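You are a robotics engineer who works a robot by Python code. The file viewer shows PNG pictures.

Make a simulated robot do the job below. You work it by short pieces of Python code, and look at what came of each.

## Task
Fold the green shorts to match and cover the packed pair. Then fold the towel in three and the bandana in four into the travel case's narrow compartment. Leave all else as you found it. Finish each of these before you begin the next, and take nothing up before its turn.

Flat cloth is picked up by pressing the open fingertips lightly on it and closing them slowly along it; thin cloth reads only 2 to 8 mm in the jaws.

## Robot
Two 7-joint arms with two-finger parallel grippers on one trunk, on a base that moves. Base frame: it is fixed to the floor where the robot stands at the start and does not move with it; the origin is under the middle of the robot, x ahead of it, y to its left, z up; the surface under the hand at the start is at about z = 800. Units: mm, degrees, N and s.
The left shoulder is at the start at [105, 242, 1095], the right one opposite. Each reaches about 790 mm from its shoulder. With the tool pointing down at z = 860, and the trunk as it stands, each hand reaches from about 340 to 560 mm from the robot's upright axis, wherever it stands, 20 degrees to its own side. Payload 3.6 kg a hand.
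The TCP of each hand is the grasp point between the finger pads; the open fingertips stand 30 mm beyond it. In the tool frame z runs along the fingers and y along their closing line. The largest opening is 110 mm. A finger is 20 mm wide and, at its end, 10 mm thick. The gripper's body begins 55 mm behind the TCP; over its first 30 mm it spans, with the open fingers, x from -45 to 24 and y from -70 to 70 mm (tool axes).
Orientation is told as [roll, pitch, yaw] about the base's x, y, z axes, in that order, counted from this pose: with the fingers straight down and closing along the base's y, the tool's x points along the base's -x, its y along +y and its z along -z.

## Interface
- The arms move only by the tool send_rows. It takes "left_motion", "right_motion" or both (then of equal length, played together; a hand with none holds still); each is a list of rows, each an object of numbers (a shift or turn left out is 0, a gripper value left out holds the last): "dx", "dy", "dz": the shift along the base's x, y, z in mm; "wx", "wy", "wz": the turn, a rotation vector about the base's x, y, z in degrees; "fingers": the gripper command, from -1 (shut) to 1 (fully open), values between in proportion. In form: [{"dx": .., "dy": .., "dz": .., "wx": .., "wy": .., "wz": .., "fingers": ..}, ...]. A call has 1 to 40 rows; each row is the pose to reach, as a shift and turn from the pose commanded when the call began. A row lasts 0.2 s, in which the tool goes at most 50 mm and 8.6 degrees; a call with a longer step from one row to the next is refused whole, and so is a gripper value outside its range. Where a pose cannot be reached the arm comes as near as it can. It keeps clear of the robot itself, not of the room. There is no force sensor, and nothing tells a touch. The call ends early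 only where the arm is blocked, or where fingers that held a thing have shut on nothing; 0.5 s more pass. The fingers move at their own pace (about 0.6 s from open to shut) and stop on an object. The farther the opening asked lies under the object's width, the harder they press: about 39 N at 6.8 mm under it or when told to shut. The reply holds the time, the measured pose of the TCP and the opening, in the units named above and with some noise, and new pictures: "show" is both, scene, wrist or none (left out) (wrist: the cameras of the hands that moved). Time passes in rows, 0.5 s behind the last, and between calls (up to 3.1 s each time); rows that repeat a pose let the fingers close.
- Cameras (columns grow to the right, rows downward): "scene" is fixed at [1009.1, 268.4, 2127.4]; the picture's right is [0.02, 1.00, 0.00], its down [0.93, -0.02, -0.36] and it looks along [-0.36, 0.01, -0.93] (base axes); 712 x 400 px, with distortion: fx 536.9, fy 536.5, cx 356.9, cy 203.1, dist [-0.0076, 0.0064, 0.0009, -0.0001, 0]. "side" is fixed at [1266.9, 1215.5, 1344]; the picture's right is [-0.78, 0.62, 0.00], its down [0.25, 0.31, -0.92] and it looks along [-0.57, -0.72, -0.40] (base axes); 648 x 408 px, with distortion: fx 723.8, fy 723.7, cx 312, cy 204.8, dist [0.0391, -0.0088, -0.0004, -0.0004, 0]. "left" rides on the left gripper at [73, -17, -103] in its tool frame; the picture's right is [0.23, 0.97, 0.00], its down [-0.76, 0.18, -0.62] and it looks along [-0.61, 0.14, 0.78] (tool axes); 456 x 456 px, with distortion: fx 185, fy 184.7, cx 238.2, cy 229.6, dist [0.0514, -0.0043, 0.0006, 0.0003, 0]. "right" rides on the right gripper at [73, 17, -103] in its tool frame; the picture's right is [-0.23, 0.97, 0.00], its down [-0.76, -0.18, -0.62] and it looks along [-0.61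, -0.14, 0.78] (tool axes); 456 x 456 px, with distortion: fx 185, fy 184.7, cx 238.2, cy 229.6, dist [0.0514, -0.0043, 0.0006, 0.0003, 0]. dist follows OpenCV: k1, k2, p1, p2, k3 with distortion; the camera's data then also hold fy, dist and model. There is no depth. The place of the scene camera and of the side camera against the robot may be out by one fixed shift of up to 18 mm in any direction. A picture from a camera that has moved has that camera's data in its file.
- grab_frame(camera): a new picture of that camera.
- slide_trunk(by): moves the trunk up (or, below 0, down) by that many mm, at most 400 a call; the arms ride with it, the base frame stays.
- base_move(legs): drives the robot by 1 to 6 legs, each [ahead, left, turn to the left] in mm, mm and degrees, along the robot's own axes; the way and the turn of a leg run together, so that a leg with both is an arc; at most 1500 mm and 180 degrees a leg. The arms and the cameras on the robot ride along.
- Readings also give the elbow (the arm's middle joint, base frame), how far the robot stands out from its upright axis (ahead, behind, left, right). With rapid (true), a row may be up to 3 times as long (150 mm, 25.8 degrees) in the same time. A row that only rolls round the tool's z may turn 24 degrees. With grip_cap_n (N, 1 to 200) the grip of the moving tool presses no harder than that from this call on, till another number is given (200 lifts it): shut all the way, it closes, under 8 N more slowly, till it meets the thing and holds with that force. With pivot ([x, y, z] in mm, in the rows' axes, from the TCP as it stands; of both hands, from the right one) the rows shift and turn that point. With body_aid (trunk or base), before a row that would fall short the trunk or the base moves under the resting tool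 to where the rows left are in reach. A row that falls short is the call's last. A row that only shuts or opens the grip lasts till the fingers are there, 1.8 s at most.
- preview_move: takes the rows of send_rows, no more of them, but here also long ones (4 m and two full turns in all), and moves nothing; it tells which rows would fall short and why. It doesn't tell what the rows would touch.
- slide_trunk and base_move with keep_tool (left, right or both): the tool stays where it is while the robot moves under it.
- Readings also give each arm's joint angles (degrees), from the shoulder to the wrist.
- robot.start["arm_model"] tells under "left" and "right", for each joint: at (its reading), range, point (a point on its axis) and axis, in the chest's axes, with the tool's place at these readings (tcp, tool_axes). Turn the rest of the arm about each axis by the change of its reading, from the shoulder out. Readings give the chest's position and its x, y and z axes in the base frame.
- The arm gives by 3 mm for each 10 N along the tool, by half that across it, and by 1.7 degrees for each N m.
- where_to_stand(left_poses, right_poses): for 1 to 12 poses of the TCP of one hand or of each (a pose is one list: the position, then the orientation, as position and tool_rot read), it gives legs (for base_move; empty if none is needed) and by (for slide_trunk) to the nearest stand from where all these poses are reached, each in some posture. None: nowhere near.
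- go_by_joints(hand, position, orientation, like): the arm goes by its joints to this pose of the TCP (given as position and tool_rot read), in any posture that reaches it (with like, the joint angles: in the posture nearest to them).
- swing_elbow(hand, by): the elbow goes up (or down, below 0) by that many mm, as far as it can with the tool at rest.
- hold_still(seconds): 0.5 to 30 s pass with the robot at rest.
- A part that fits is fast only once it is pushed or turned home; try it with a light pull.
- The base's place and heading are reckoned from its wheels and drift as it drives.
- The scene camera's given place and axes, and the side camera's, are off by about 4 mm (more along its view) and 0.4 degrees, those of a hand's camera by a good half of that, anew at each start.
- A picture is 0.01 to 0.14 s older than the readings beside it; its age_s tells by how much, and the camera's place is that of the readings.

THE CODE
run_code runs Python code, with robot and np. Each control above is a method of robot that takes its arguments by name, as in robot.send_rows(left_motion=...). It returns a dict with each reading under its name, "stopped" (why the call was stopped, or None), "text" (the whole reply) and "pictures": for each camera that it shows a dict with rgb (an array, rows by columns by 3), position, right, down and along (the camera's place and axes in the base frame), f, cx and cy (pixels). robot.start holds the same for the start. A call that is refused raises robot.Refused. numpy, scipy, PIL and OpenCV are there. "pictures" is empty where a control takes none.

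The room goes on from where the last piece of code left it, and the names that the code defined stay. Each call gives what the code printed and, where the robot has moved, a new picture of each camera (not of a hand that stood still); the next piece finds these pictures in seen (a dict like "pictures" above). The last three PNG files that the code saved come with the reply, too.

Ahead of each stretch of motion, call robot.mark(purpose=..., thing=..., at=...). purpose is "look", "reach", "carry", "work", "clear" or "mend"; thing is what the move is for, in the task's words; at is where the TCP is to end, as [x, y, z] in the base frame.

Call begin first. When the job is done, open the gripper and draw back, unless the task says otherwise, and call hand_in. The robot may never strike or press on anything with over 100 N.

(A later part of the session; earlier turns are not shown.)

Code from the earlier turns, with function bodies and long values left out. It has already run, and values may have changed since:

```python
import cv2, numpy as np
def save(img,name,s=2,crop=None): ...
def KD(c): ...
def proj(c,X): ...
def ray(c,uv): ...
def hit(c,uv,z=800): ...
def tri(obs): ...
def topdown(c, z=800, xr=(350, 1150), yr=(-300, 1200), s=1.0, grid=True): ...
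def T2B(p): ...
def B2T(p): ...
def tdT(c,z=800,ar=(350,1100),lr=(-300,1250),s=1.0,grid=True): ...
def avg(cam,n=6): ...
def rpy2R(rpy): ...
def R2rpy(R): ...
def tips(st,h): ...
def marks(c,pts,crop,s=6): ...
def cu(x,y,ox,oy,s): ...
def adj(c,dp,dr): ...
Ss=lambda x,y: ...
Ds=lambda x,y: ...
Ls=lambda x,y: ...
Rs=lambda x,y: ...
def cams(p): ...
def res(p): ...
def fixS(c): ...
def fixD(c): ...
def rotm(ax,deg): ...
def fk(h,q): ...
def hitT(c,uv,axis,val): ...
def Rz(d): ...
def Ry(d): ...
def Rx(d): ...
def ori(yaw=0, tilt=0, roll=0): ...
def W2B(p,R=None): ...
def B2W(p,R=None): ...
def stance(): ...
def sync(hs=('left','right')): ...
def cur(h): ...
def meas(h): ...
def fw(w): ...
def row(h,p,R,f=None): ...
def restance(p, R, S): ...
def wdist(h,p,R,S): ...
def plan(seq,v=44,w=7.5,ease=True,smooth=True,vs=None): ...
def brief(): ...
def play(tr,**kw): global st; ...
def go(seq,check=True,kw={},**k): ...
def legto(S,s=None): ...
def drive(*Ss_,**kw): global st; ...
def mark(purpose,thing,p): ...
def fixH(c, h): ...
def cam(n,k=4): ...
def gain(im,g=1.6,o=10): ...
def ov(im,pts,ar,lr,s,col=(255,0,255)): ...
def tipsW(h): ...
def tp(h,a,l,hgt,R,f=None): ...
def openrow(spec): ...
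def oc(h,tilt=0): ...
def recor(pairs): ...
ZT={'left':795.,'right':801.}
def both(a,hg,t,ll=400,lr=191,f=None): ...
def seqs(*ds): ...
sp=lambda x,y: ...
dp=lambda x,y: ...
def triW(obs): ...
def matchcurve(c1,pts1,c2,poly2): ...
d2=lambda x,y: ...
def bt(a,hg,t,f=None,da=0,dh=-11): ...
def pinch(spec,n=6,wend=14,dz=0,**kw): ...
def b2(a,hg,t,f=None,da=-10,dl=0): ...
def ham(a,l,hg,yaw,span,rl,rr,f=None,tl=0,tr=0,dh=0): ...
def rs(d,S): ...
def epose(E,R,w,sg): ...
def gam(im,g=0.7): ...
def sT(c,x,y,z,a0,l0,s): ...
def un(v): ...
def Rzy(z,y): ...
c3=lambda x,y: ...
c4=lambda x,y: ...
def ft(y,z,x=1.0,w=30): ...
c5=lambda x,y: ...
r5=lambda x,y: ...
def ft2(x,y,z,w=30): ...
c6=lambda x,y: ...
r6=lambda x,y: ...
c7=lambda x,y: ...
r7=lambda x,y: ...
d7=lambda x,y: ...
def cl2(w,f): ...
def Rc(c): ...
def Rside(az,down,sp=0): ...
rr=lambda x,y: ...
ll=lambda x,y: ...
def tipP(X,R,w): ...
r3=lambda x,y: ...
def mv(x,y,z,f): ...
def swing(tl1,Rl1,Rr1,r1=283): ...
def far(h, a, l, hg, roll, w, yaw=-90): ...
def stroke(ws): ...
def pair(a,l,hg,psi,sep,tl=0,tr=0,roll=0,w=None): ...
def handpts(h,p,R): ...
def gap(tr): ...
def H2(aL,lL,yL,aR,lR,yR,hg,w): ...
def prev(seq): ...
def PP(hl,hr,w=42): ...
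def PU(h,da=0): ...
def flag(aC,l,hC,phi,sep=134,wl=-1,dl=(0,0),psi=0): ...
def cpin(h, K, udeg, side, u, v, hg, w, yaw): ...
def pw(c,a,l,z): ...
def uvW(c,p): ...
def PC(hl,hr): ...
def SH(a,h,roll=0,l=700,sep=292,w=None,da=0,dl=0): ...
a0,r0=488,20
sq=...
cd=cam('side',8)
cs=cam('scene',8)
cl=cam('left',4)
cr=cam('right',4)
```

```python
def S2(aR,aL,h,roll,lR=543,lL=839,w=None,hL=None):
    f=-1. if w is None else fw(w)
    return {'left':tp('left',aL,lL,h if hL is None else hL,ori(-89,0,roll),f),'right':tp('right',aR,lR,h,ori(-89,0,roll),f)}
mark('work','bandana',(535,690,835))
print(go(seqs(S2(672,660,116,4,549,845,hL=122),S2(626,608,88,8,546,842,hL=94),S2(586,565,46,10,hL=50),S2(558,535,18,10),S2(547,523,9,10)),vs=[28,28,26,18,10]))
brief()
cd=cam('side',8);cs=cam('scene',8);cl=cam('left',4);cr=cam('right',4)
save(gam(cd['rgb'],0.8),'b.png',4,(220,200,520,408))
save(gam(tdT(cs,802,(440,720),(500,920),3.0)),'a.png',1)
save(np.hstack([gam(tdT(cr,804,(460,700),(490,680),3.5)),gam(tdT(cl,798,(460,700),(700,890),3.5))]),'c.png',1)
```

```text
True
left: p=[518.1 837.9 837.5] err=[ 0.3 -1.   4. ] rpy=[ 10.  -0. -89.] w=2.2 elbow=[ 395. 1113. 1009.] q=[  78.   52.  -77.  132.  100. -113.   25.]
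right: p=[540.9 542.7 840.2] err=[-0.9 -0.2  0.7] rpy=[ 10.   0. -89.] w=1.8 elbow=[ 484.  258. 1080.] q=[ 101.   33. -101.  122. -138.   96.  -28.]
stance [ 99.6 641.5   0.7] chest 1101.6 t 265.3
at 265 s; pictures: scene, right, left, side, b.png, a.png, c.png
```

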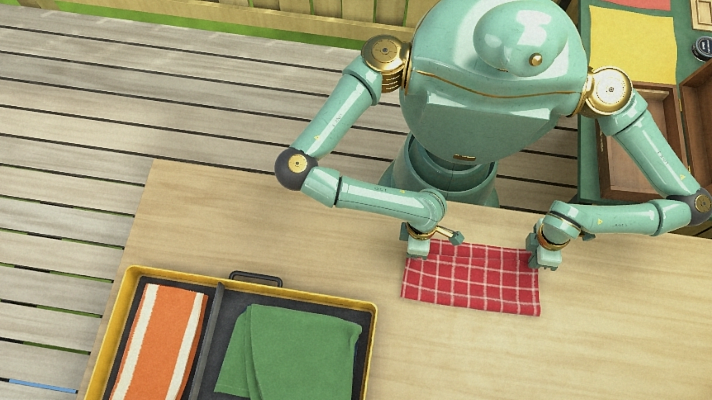

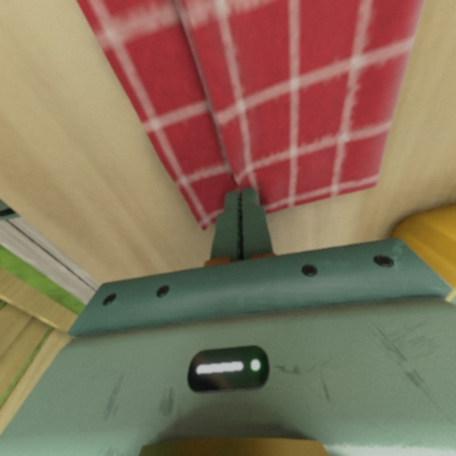

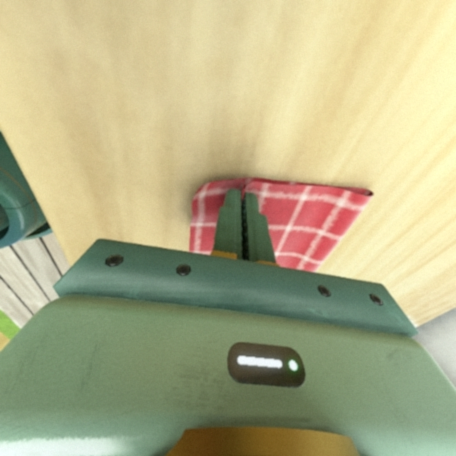

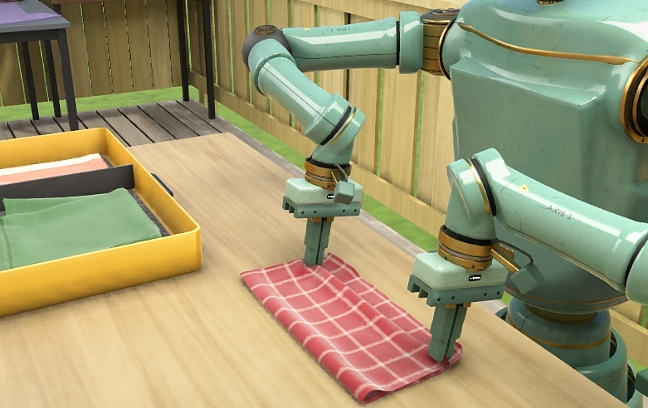

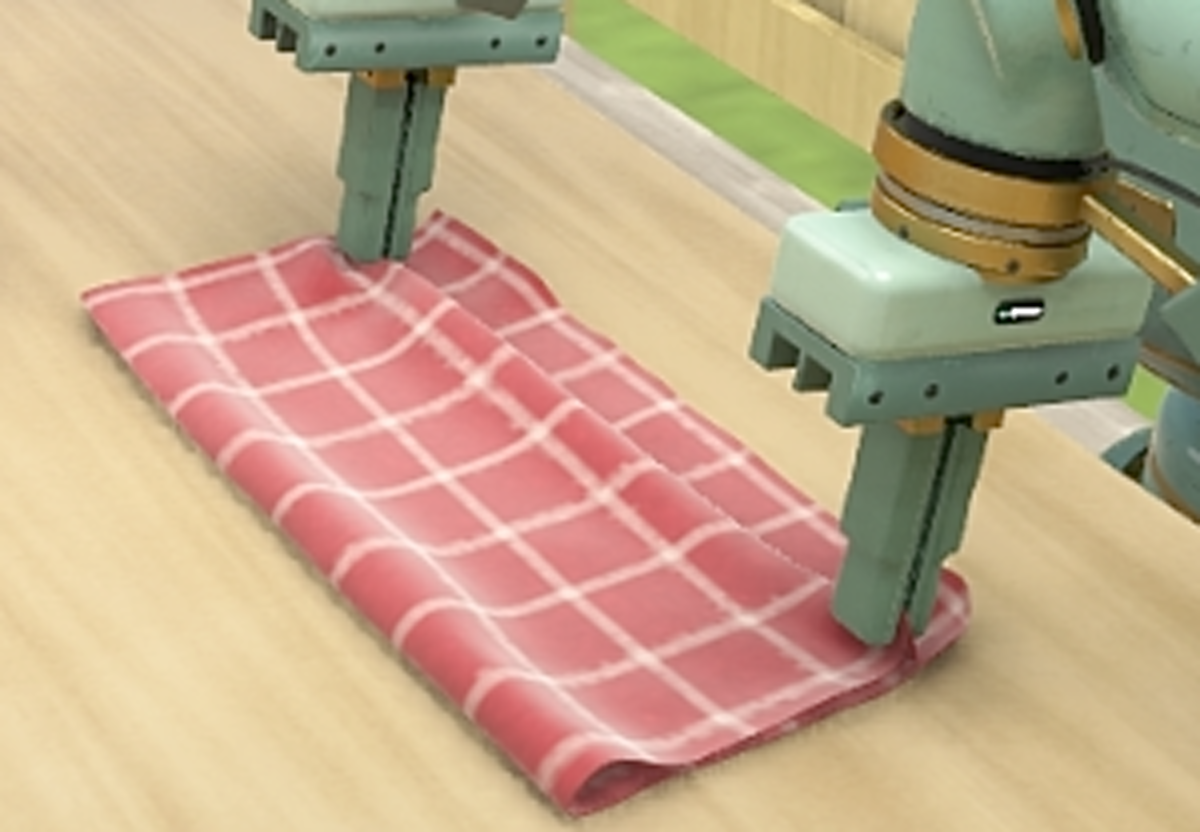

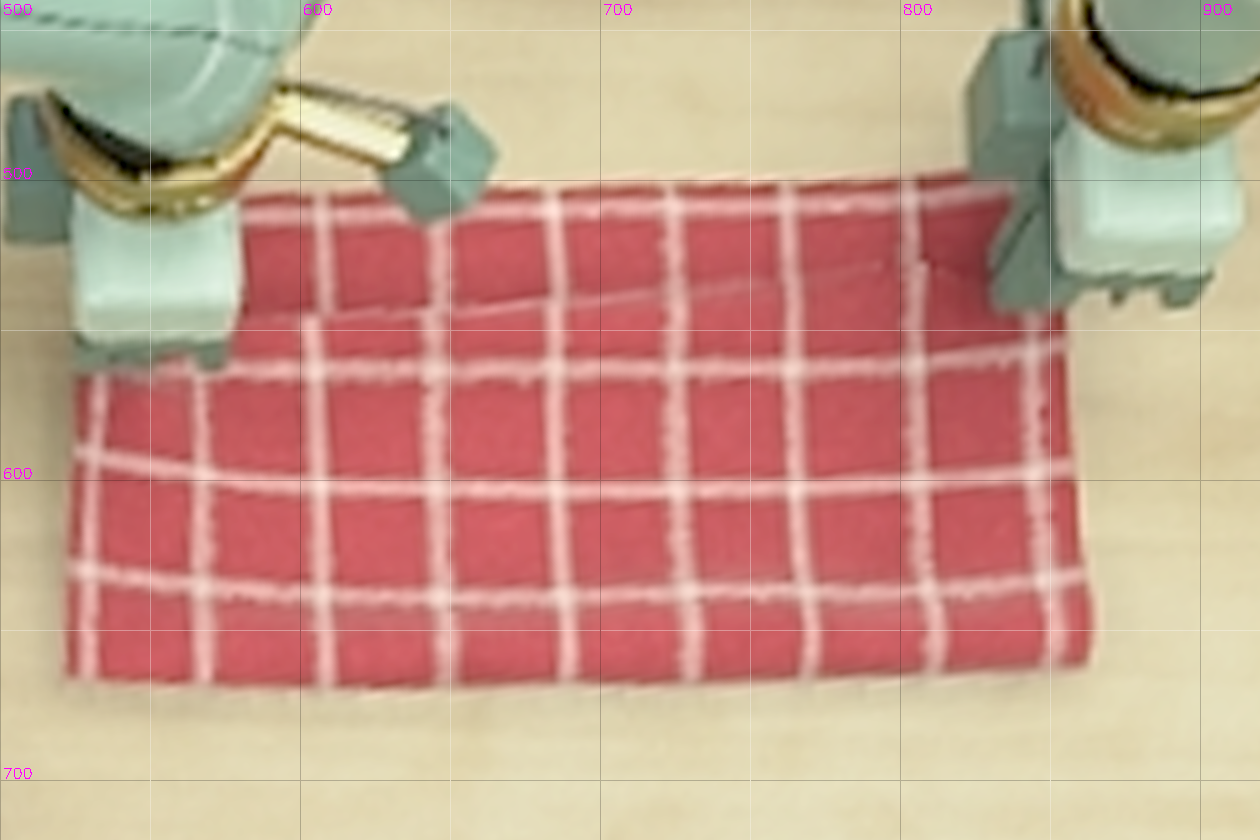

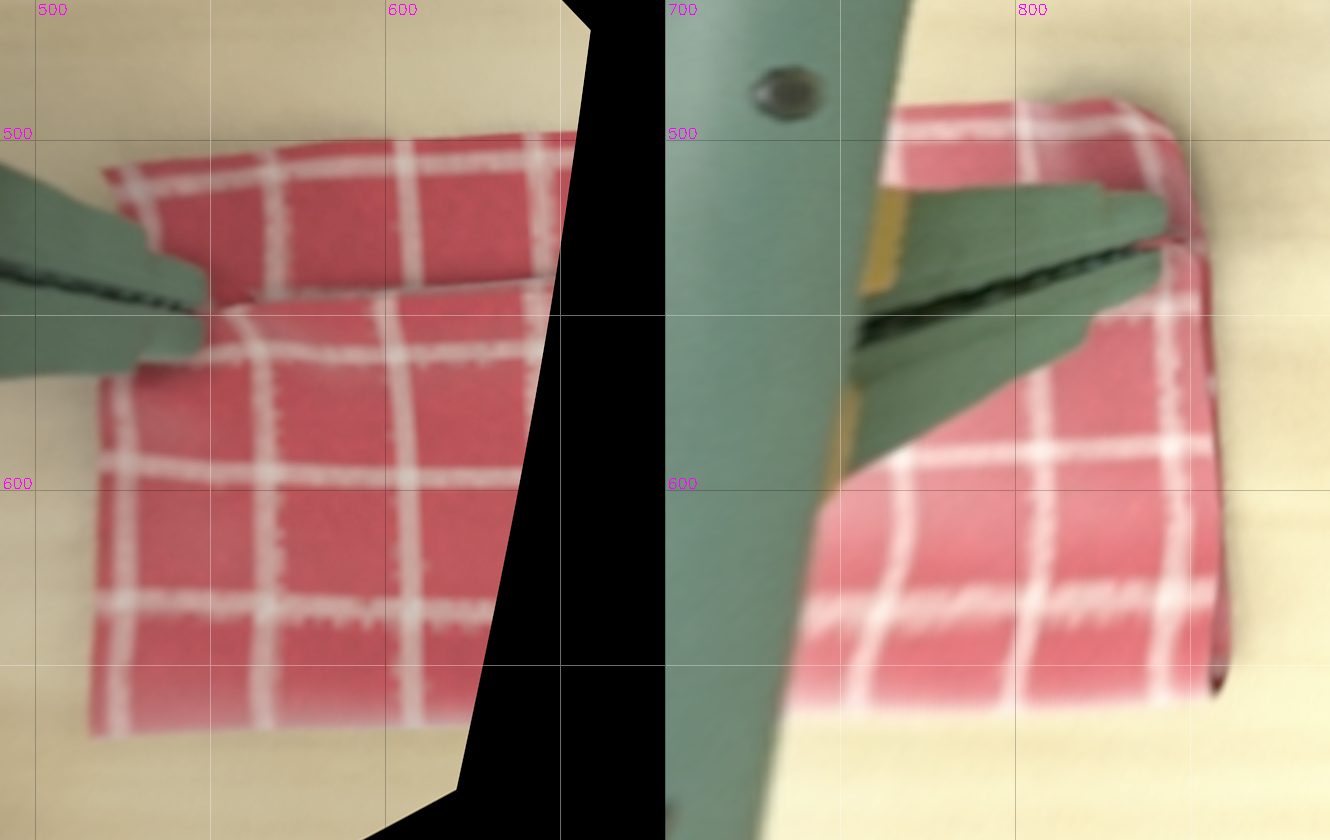

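```python
def FR(w,roll,hR,hL,da=0): return {'left':far('left',524+da,839,hL,roll,w,-89),'right':far('right',548+da,543,hR,roll,w,-89)}
mark('clear','bandana',(520,690,880))
s=[FR(14,8,11,15),FR(28,5,13,17),FR(40,3,18,22)]
play({h:[d[h] for d in s] for h in ('left','right')})
print(go(seqs(FR(42,0,50,52,-4)),v=24))
brief()
cd=cam('side',8);cs=cam('scene',8);cl=cam('left',4);cr=cam('right',4)
save(gam(cd['rgb'],0.8),'b.png',5,(230,230,490,408))
save(gam(tdT(cs,802,(440,720),(500,920),3.0)),'a.png',1)
save(np.hstack([gam(tdT(cr,804,(460,700),(490,680),3.5)),gam(tdT(cl,798,(460,700),(700,890),3.5))]),'c.png',1)
```

```text
True
left: p=[497.7 837.9 877.4] err=[-1.3 -0.7  0.4] rpy=[  0.  -0. -89.] w=40.3 elbow=[ 408. 1113. 1044.] q=[  88.   52.  -79.  131.  121. -117.   28.]
right: p=[522.4 542.6 880.4] err=[-0.6  0.  -0.6] rpy=[  0.   0. -89.] w=39.8 elbow=[ 484.  256. 1100.] q=[ 105.   33.  -97.  121. -124.  102.  -34.]
stance [ 99.6 641.5   0.7] chest 1101.4 t 268.1
at 268 s; pictures: scene, right, left, side, b.png, a.png, c.png
```

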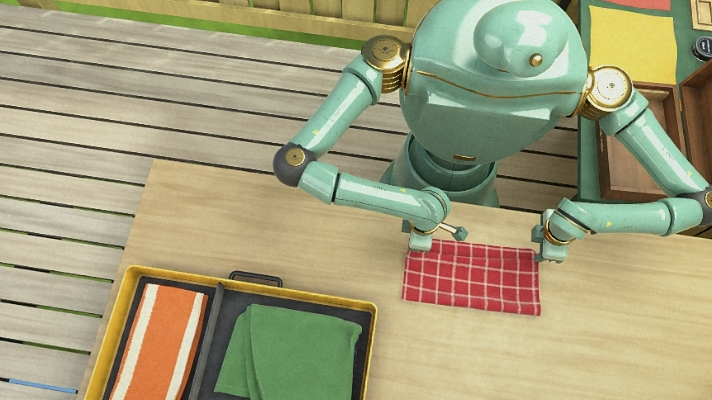

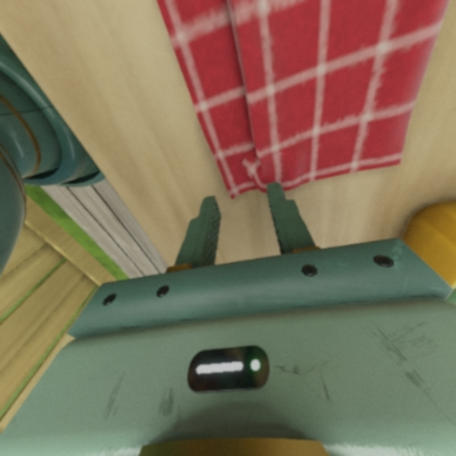

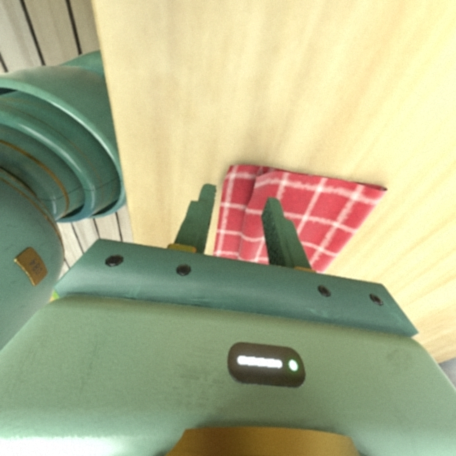

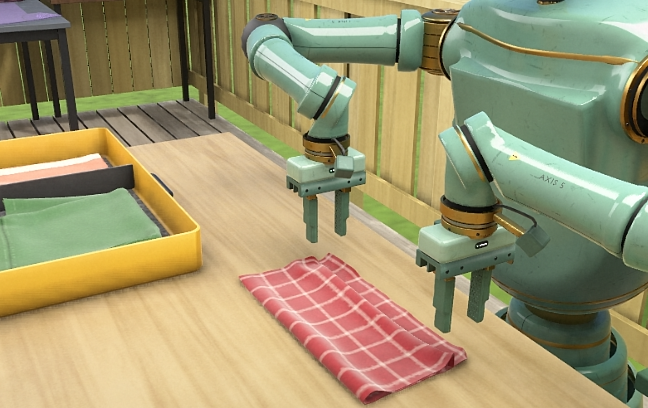

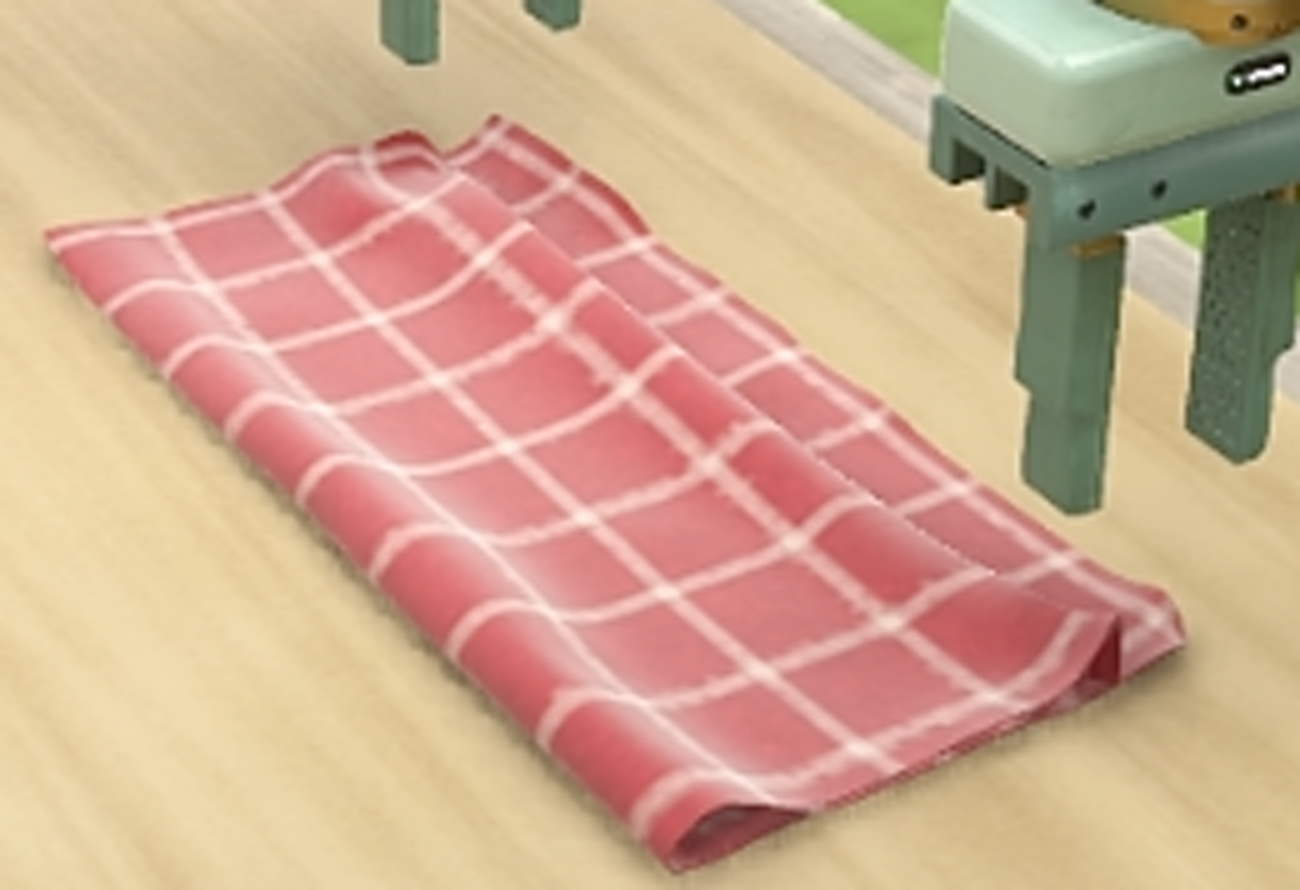

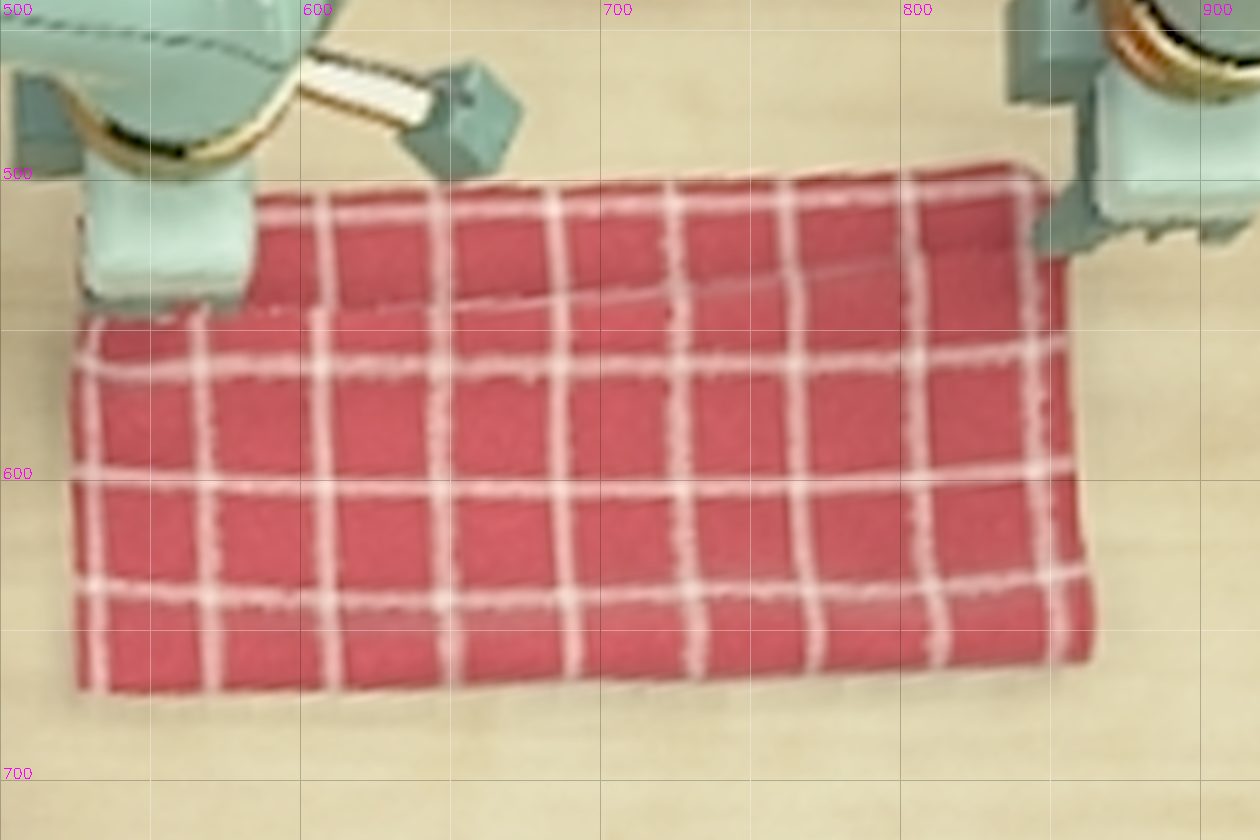

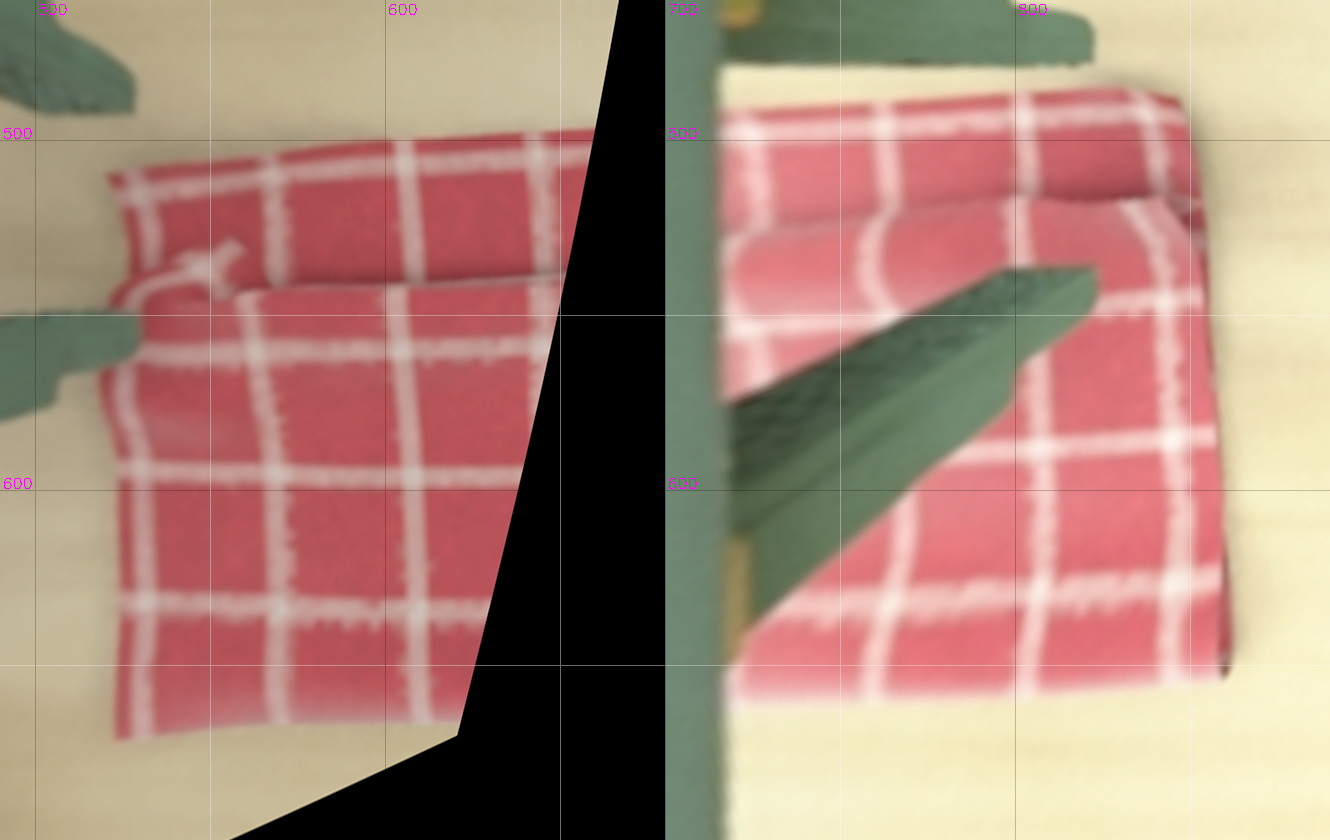

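```python
def NR(aR,aL,hR,hL,w,roll,lR=602,lL=785,yaw=-87):
    return {'left':epose([aL,lL,ZT['left']+hL],ori(yaw,0,roll),w,-1),'right':epose([aR,lR,ZT['right']+hR],ori(yaw,0,roll),w,-1)}
mark('mend','bandana',(535,690,828))
print(go(seqs(NR(514,500,44,46,48,1,585,800),NR(518,505,28,28,48,2),NR(518,505,8,8,48,2),NR(518,505,-0.8,-0.5,48,2)),vs=[30,26,20,6]))
brief()
cd=cam('side',8);cs=cam('scene',8);cl=cam('left',4);cr=cam('right',4)
save(gam(cd['rgb'],0.8),'b.png',5,(230,230,490,408))
save(np.hstack([gam(tdT(cr,804,(460,700),(560,750),3.5)),gam(tdT(cl,798,(460,700),(700,890),3.5))]),'c.png',1)
```

```text
True
left: p=[527.3 785.  829.2] err=[-0.6 -1.2  3.9] rpy=[  2.  -0. -87.] w=48.3 elbow=[ 440. 1063. 1005.] q=[  82.   40.  -81.  121.  110. -115.   30.]
right: p=[540.6 603.5 834.3] err=[-0.3  0.3  3.3] rpy=[  2.   0. -87.] w=47.7 elbow=[ 506.  318. 1072.] q=[ 100.   21.  -99.  110. -129.   97.  -32.]
stance [ 99.6 641.5   0.7] chest 1102.1 t 269.4
at 269 s; pictures: scene, right, left, side, b.png, c.png
```

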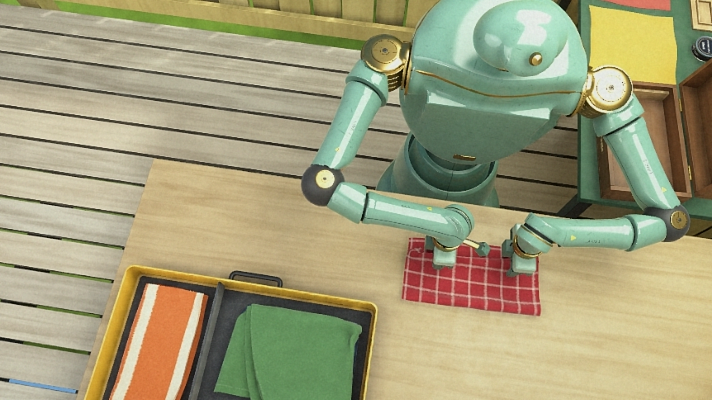

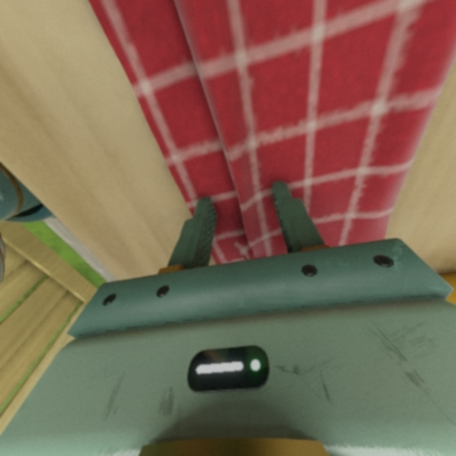

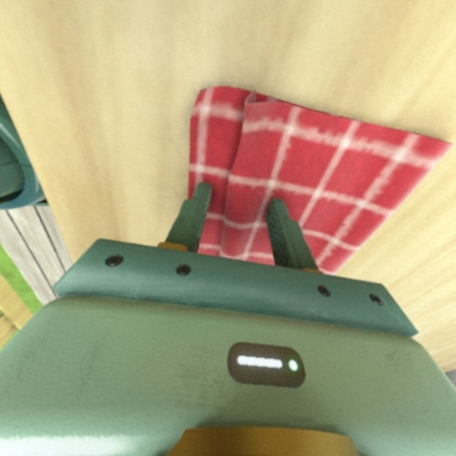

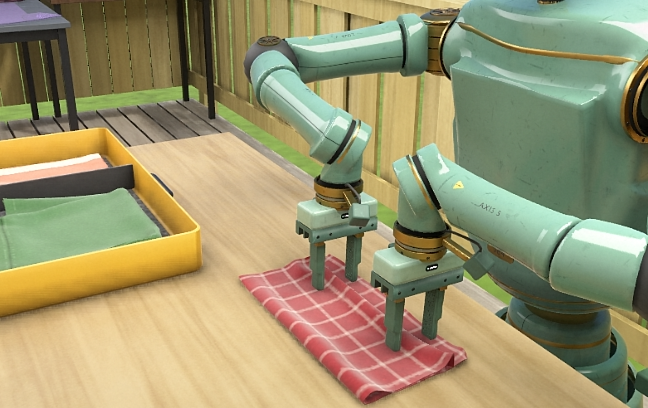

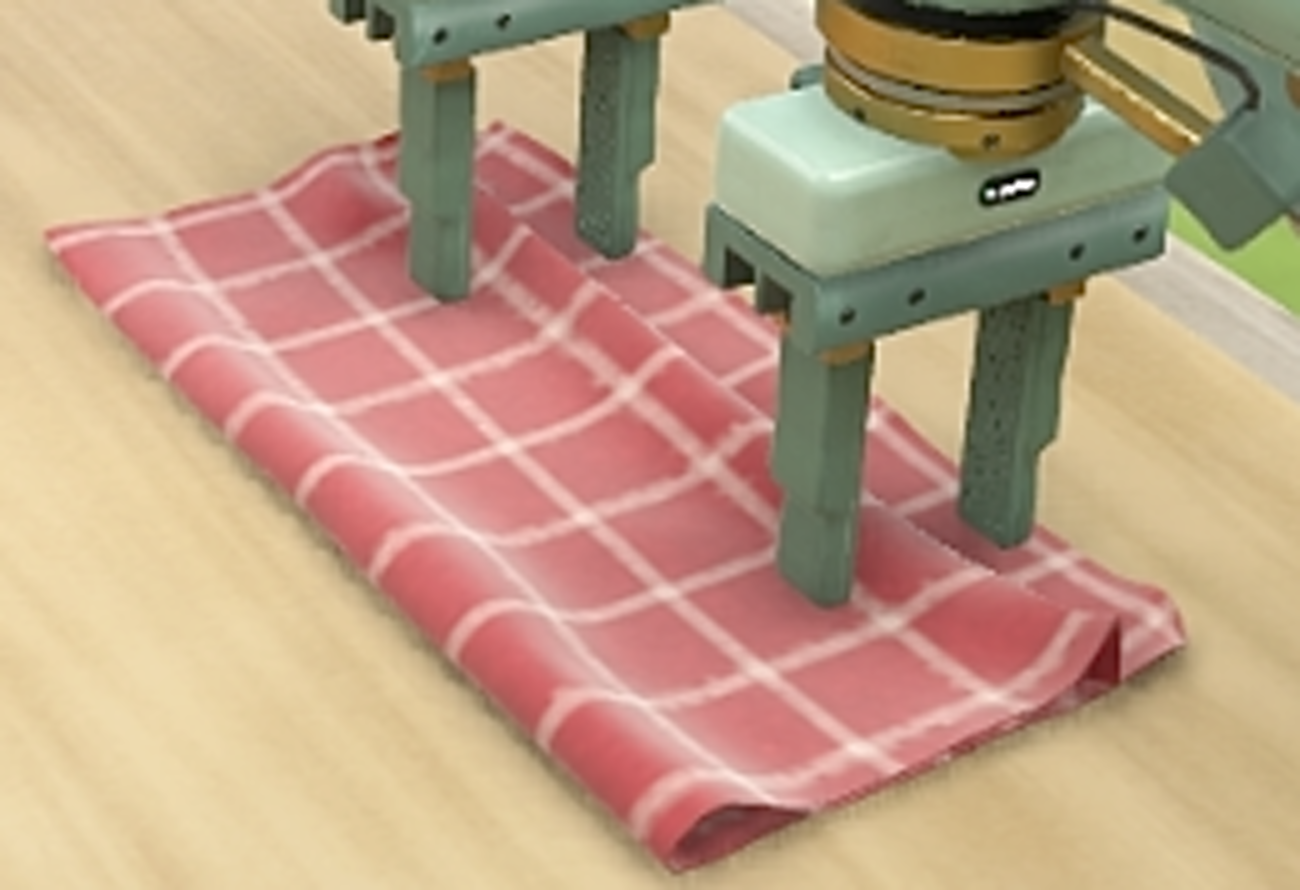

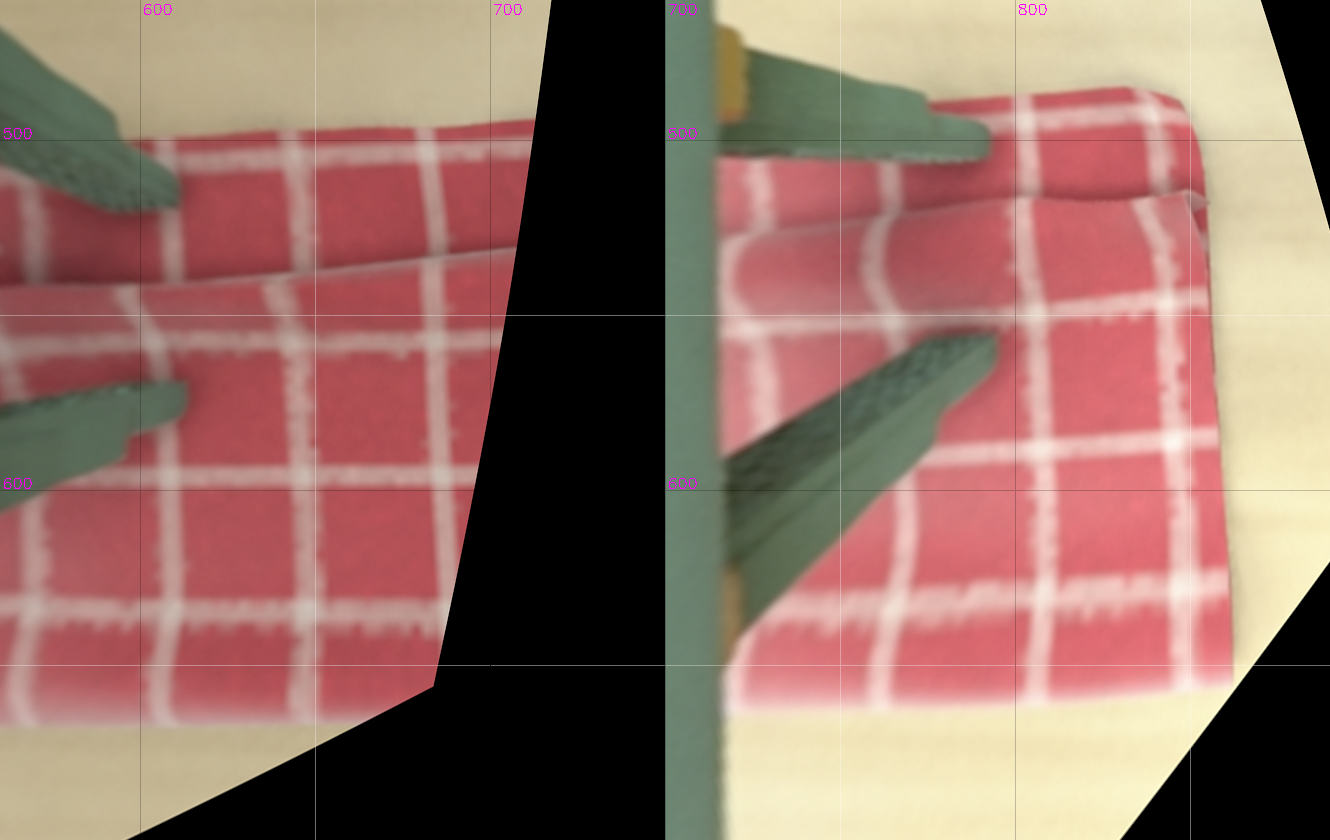

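```python
mark('mend','bandana',(550,690,828))
s=[NR(518,505,-0.6,-0.2,w,np.degrees(2.0/(w+10))) for w in np.linspace(48,84,7)[1:]]
print(play({h:[d[h] for d in s] for h in ('left','right')}))
brief()
cd=cam('side',8);cs=cam('scene',8);cl=cam('left',4);cr=cam('right',4)
save(gam(cd['rgb'],0.8),'b.png',5,(220,230,490,408))
save(np.hstack([gam(tdT(cr,804,(460,700),(560,750),3.5)),gam(tdT(cl,798,(460,700),(700,890),3.5))]),'c.png',1)
save(gam(tdT(cs,802,(440,720),(500,920),3.0)),'a.png',1)
```

```text
True
left: p=[543.9 786.4 828.4] err=[-2.4 -0.8  2.7] rpy=[  0.  -0. -87.] w=84.5 elbow=[ 445. 1058. 1005.] q=[  82.   38.  -80.  117.  111. -115.   27.]
right: p=[558.1 605.  833.9] err=[-1.2  0.8  2.6] rpy=[  1.   0. -87.] w=81.8 elbow=[ 508.  323. 1073.] q=[ 100.   20.  -99.  105. -126.   97.  -36.]
stance [ 99.6 641.5   0.7] chest 1101.7 t 271.2
at 271 s; pictures: scene, right, left, side, b.png, c.png, a.png
```

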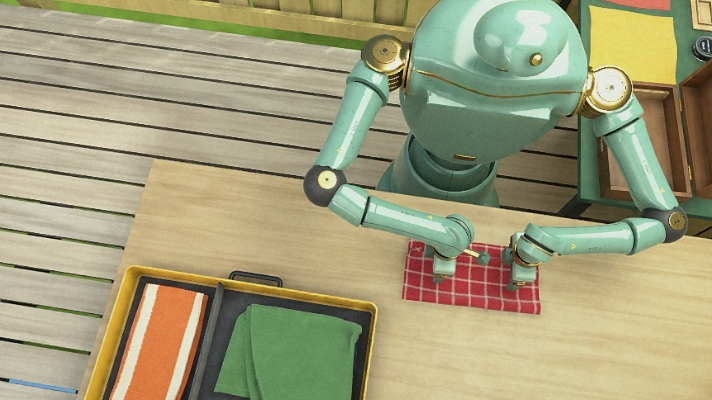

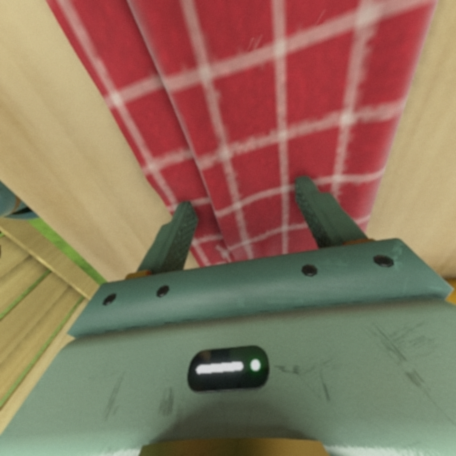

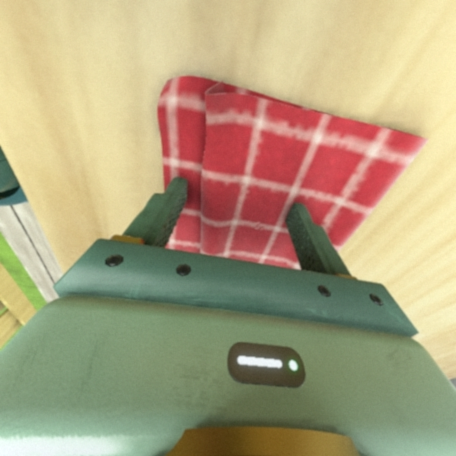

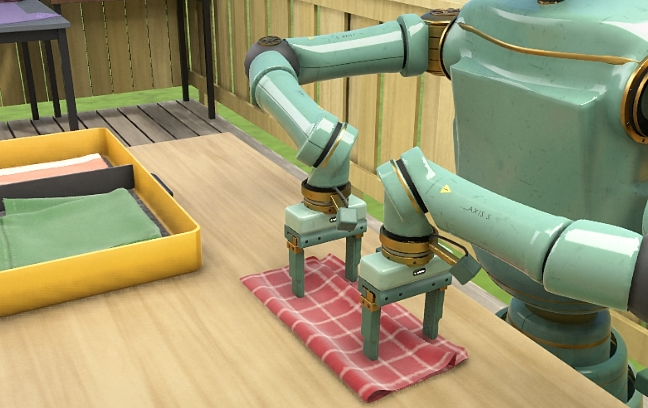

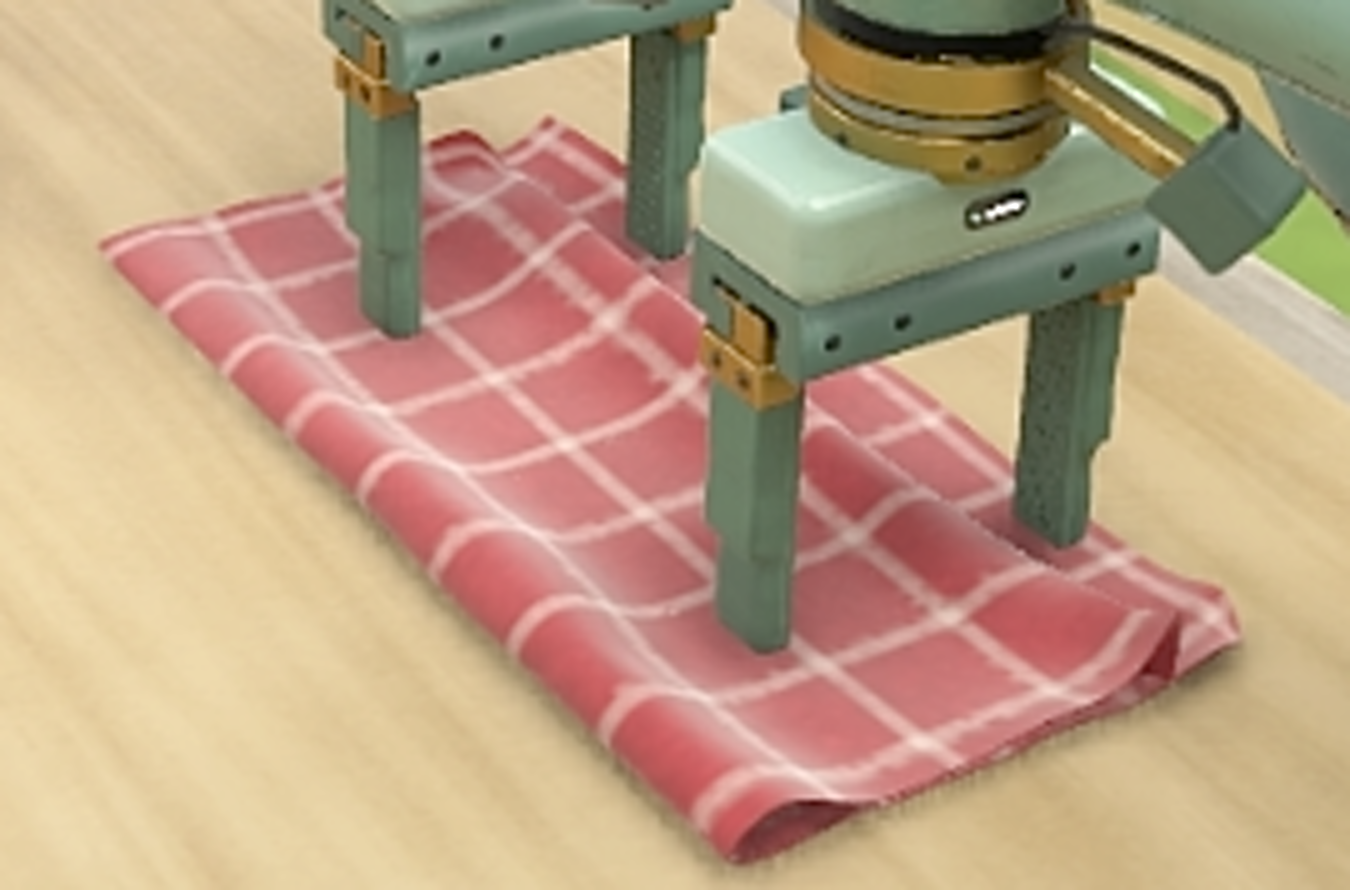

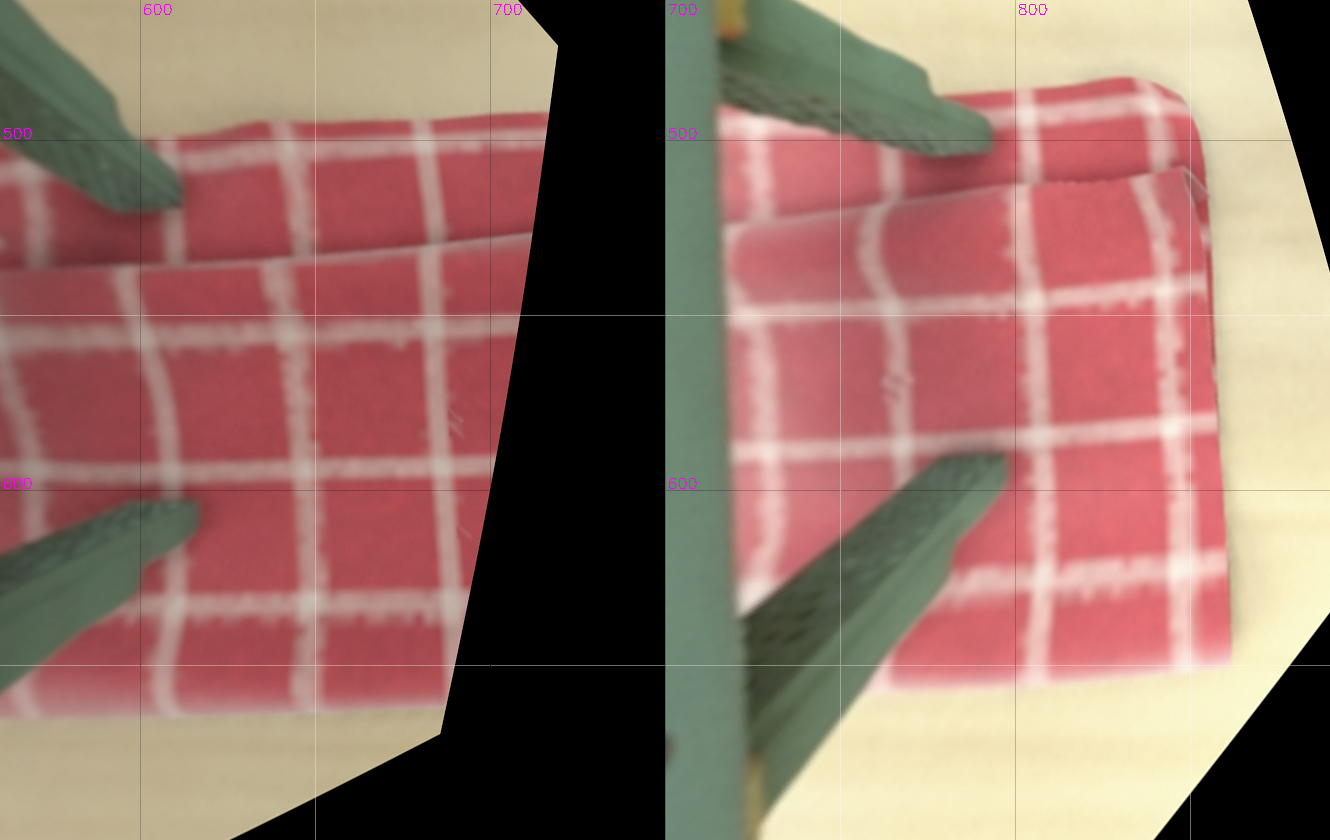

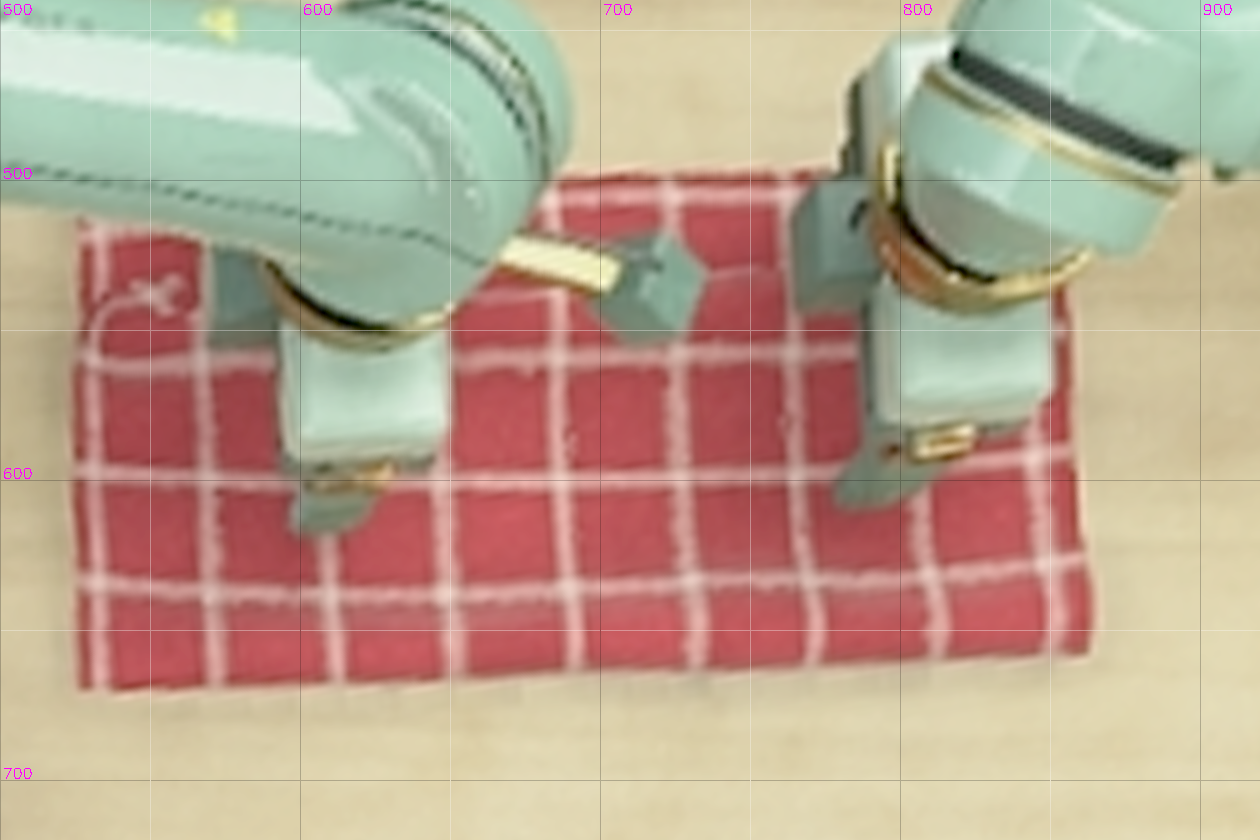

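```python
mark('mend','bandana',(535,692,835))
print(go(seqs(NR(518,505,12,12,84,1),NR(522,505,24,24,60,0,585,800),NR(528,506,16,16,36,0,570,815,-86),NR(528,506,6.5,6.5,36,0,570,815,-86)),vs=[14,22,18,8]))
s=[NR(528,506,6.5,6.5,w,0,570,815,-86) for w in (30,24,18,13)]
s+=[{h:(x[0],x[1],-1.) for h,x in NR(529,507,6.5,6.5,3,0,570,815,-86).items()}]*2
print(play({h:[d[h] for d in s] for h in ('left','right')}))
brief()
cd=cam('side',8);cl=cam('left',4);cr=cam('right',4)
save(gam(cd['rgb'],0.8),'b.png',5,(220,230,490,408))
save(np.hstack([gam(cr['rgb'][110:270,170:320]),gam(cl['rgb'][110:270,170:320])]),'c.png',4.5)
```

```text
True
True
left: p=[507.4 815.  831.5] err=[-1.1 -0.1  0. ] rpy=[ -0.  -0. -86.] w=0.0 elbow=[ 420. 1092. 1012.] q=[  82.   46.  -81.  126.  112. -114.   30.]
right: p=[530.8 570.9 840.8] err=[0.3 0.8 3.3] rpy=[  0.  -0. -86.] w=1.8 elbow=[ 497.  288. 1079.] q=[ 101.   27. -100.  115. -127.   97.  -34.]
stance [ 99.6 641.5   0.7] chest 1101.4 t 274.6
at 275 s; pictures: scene, right, left, side, b.png, c.png
```

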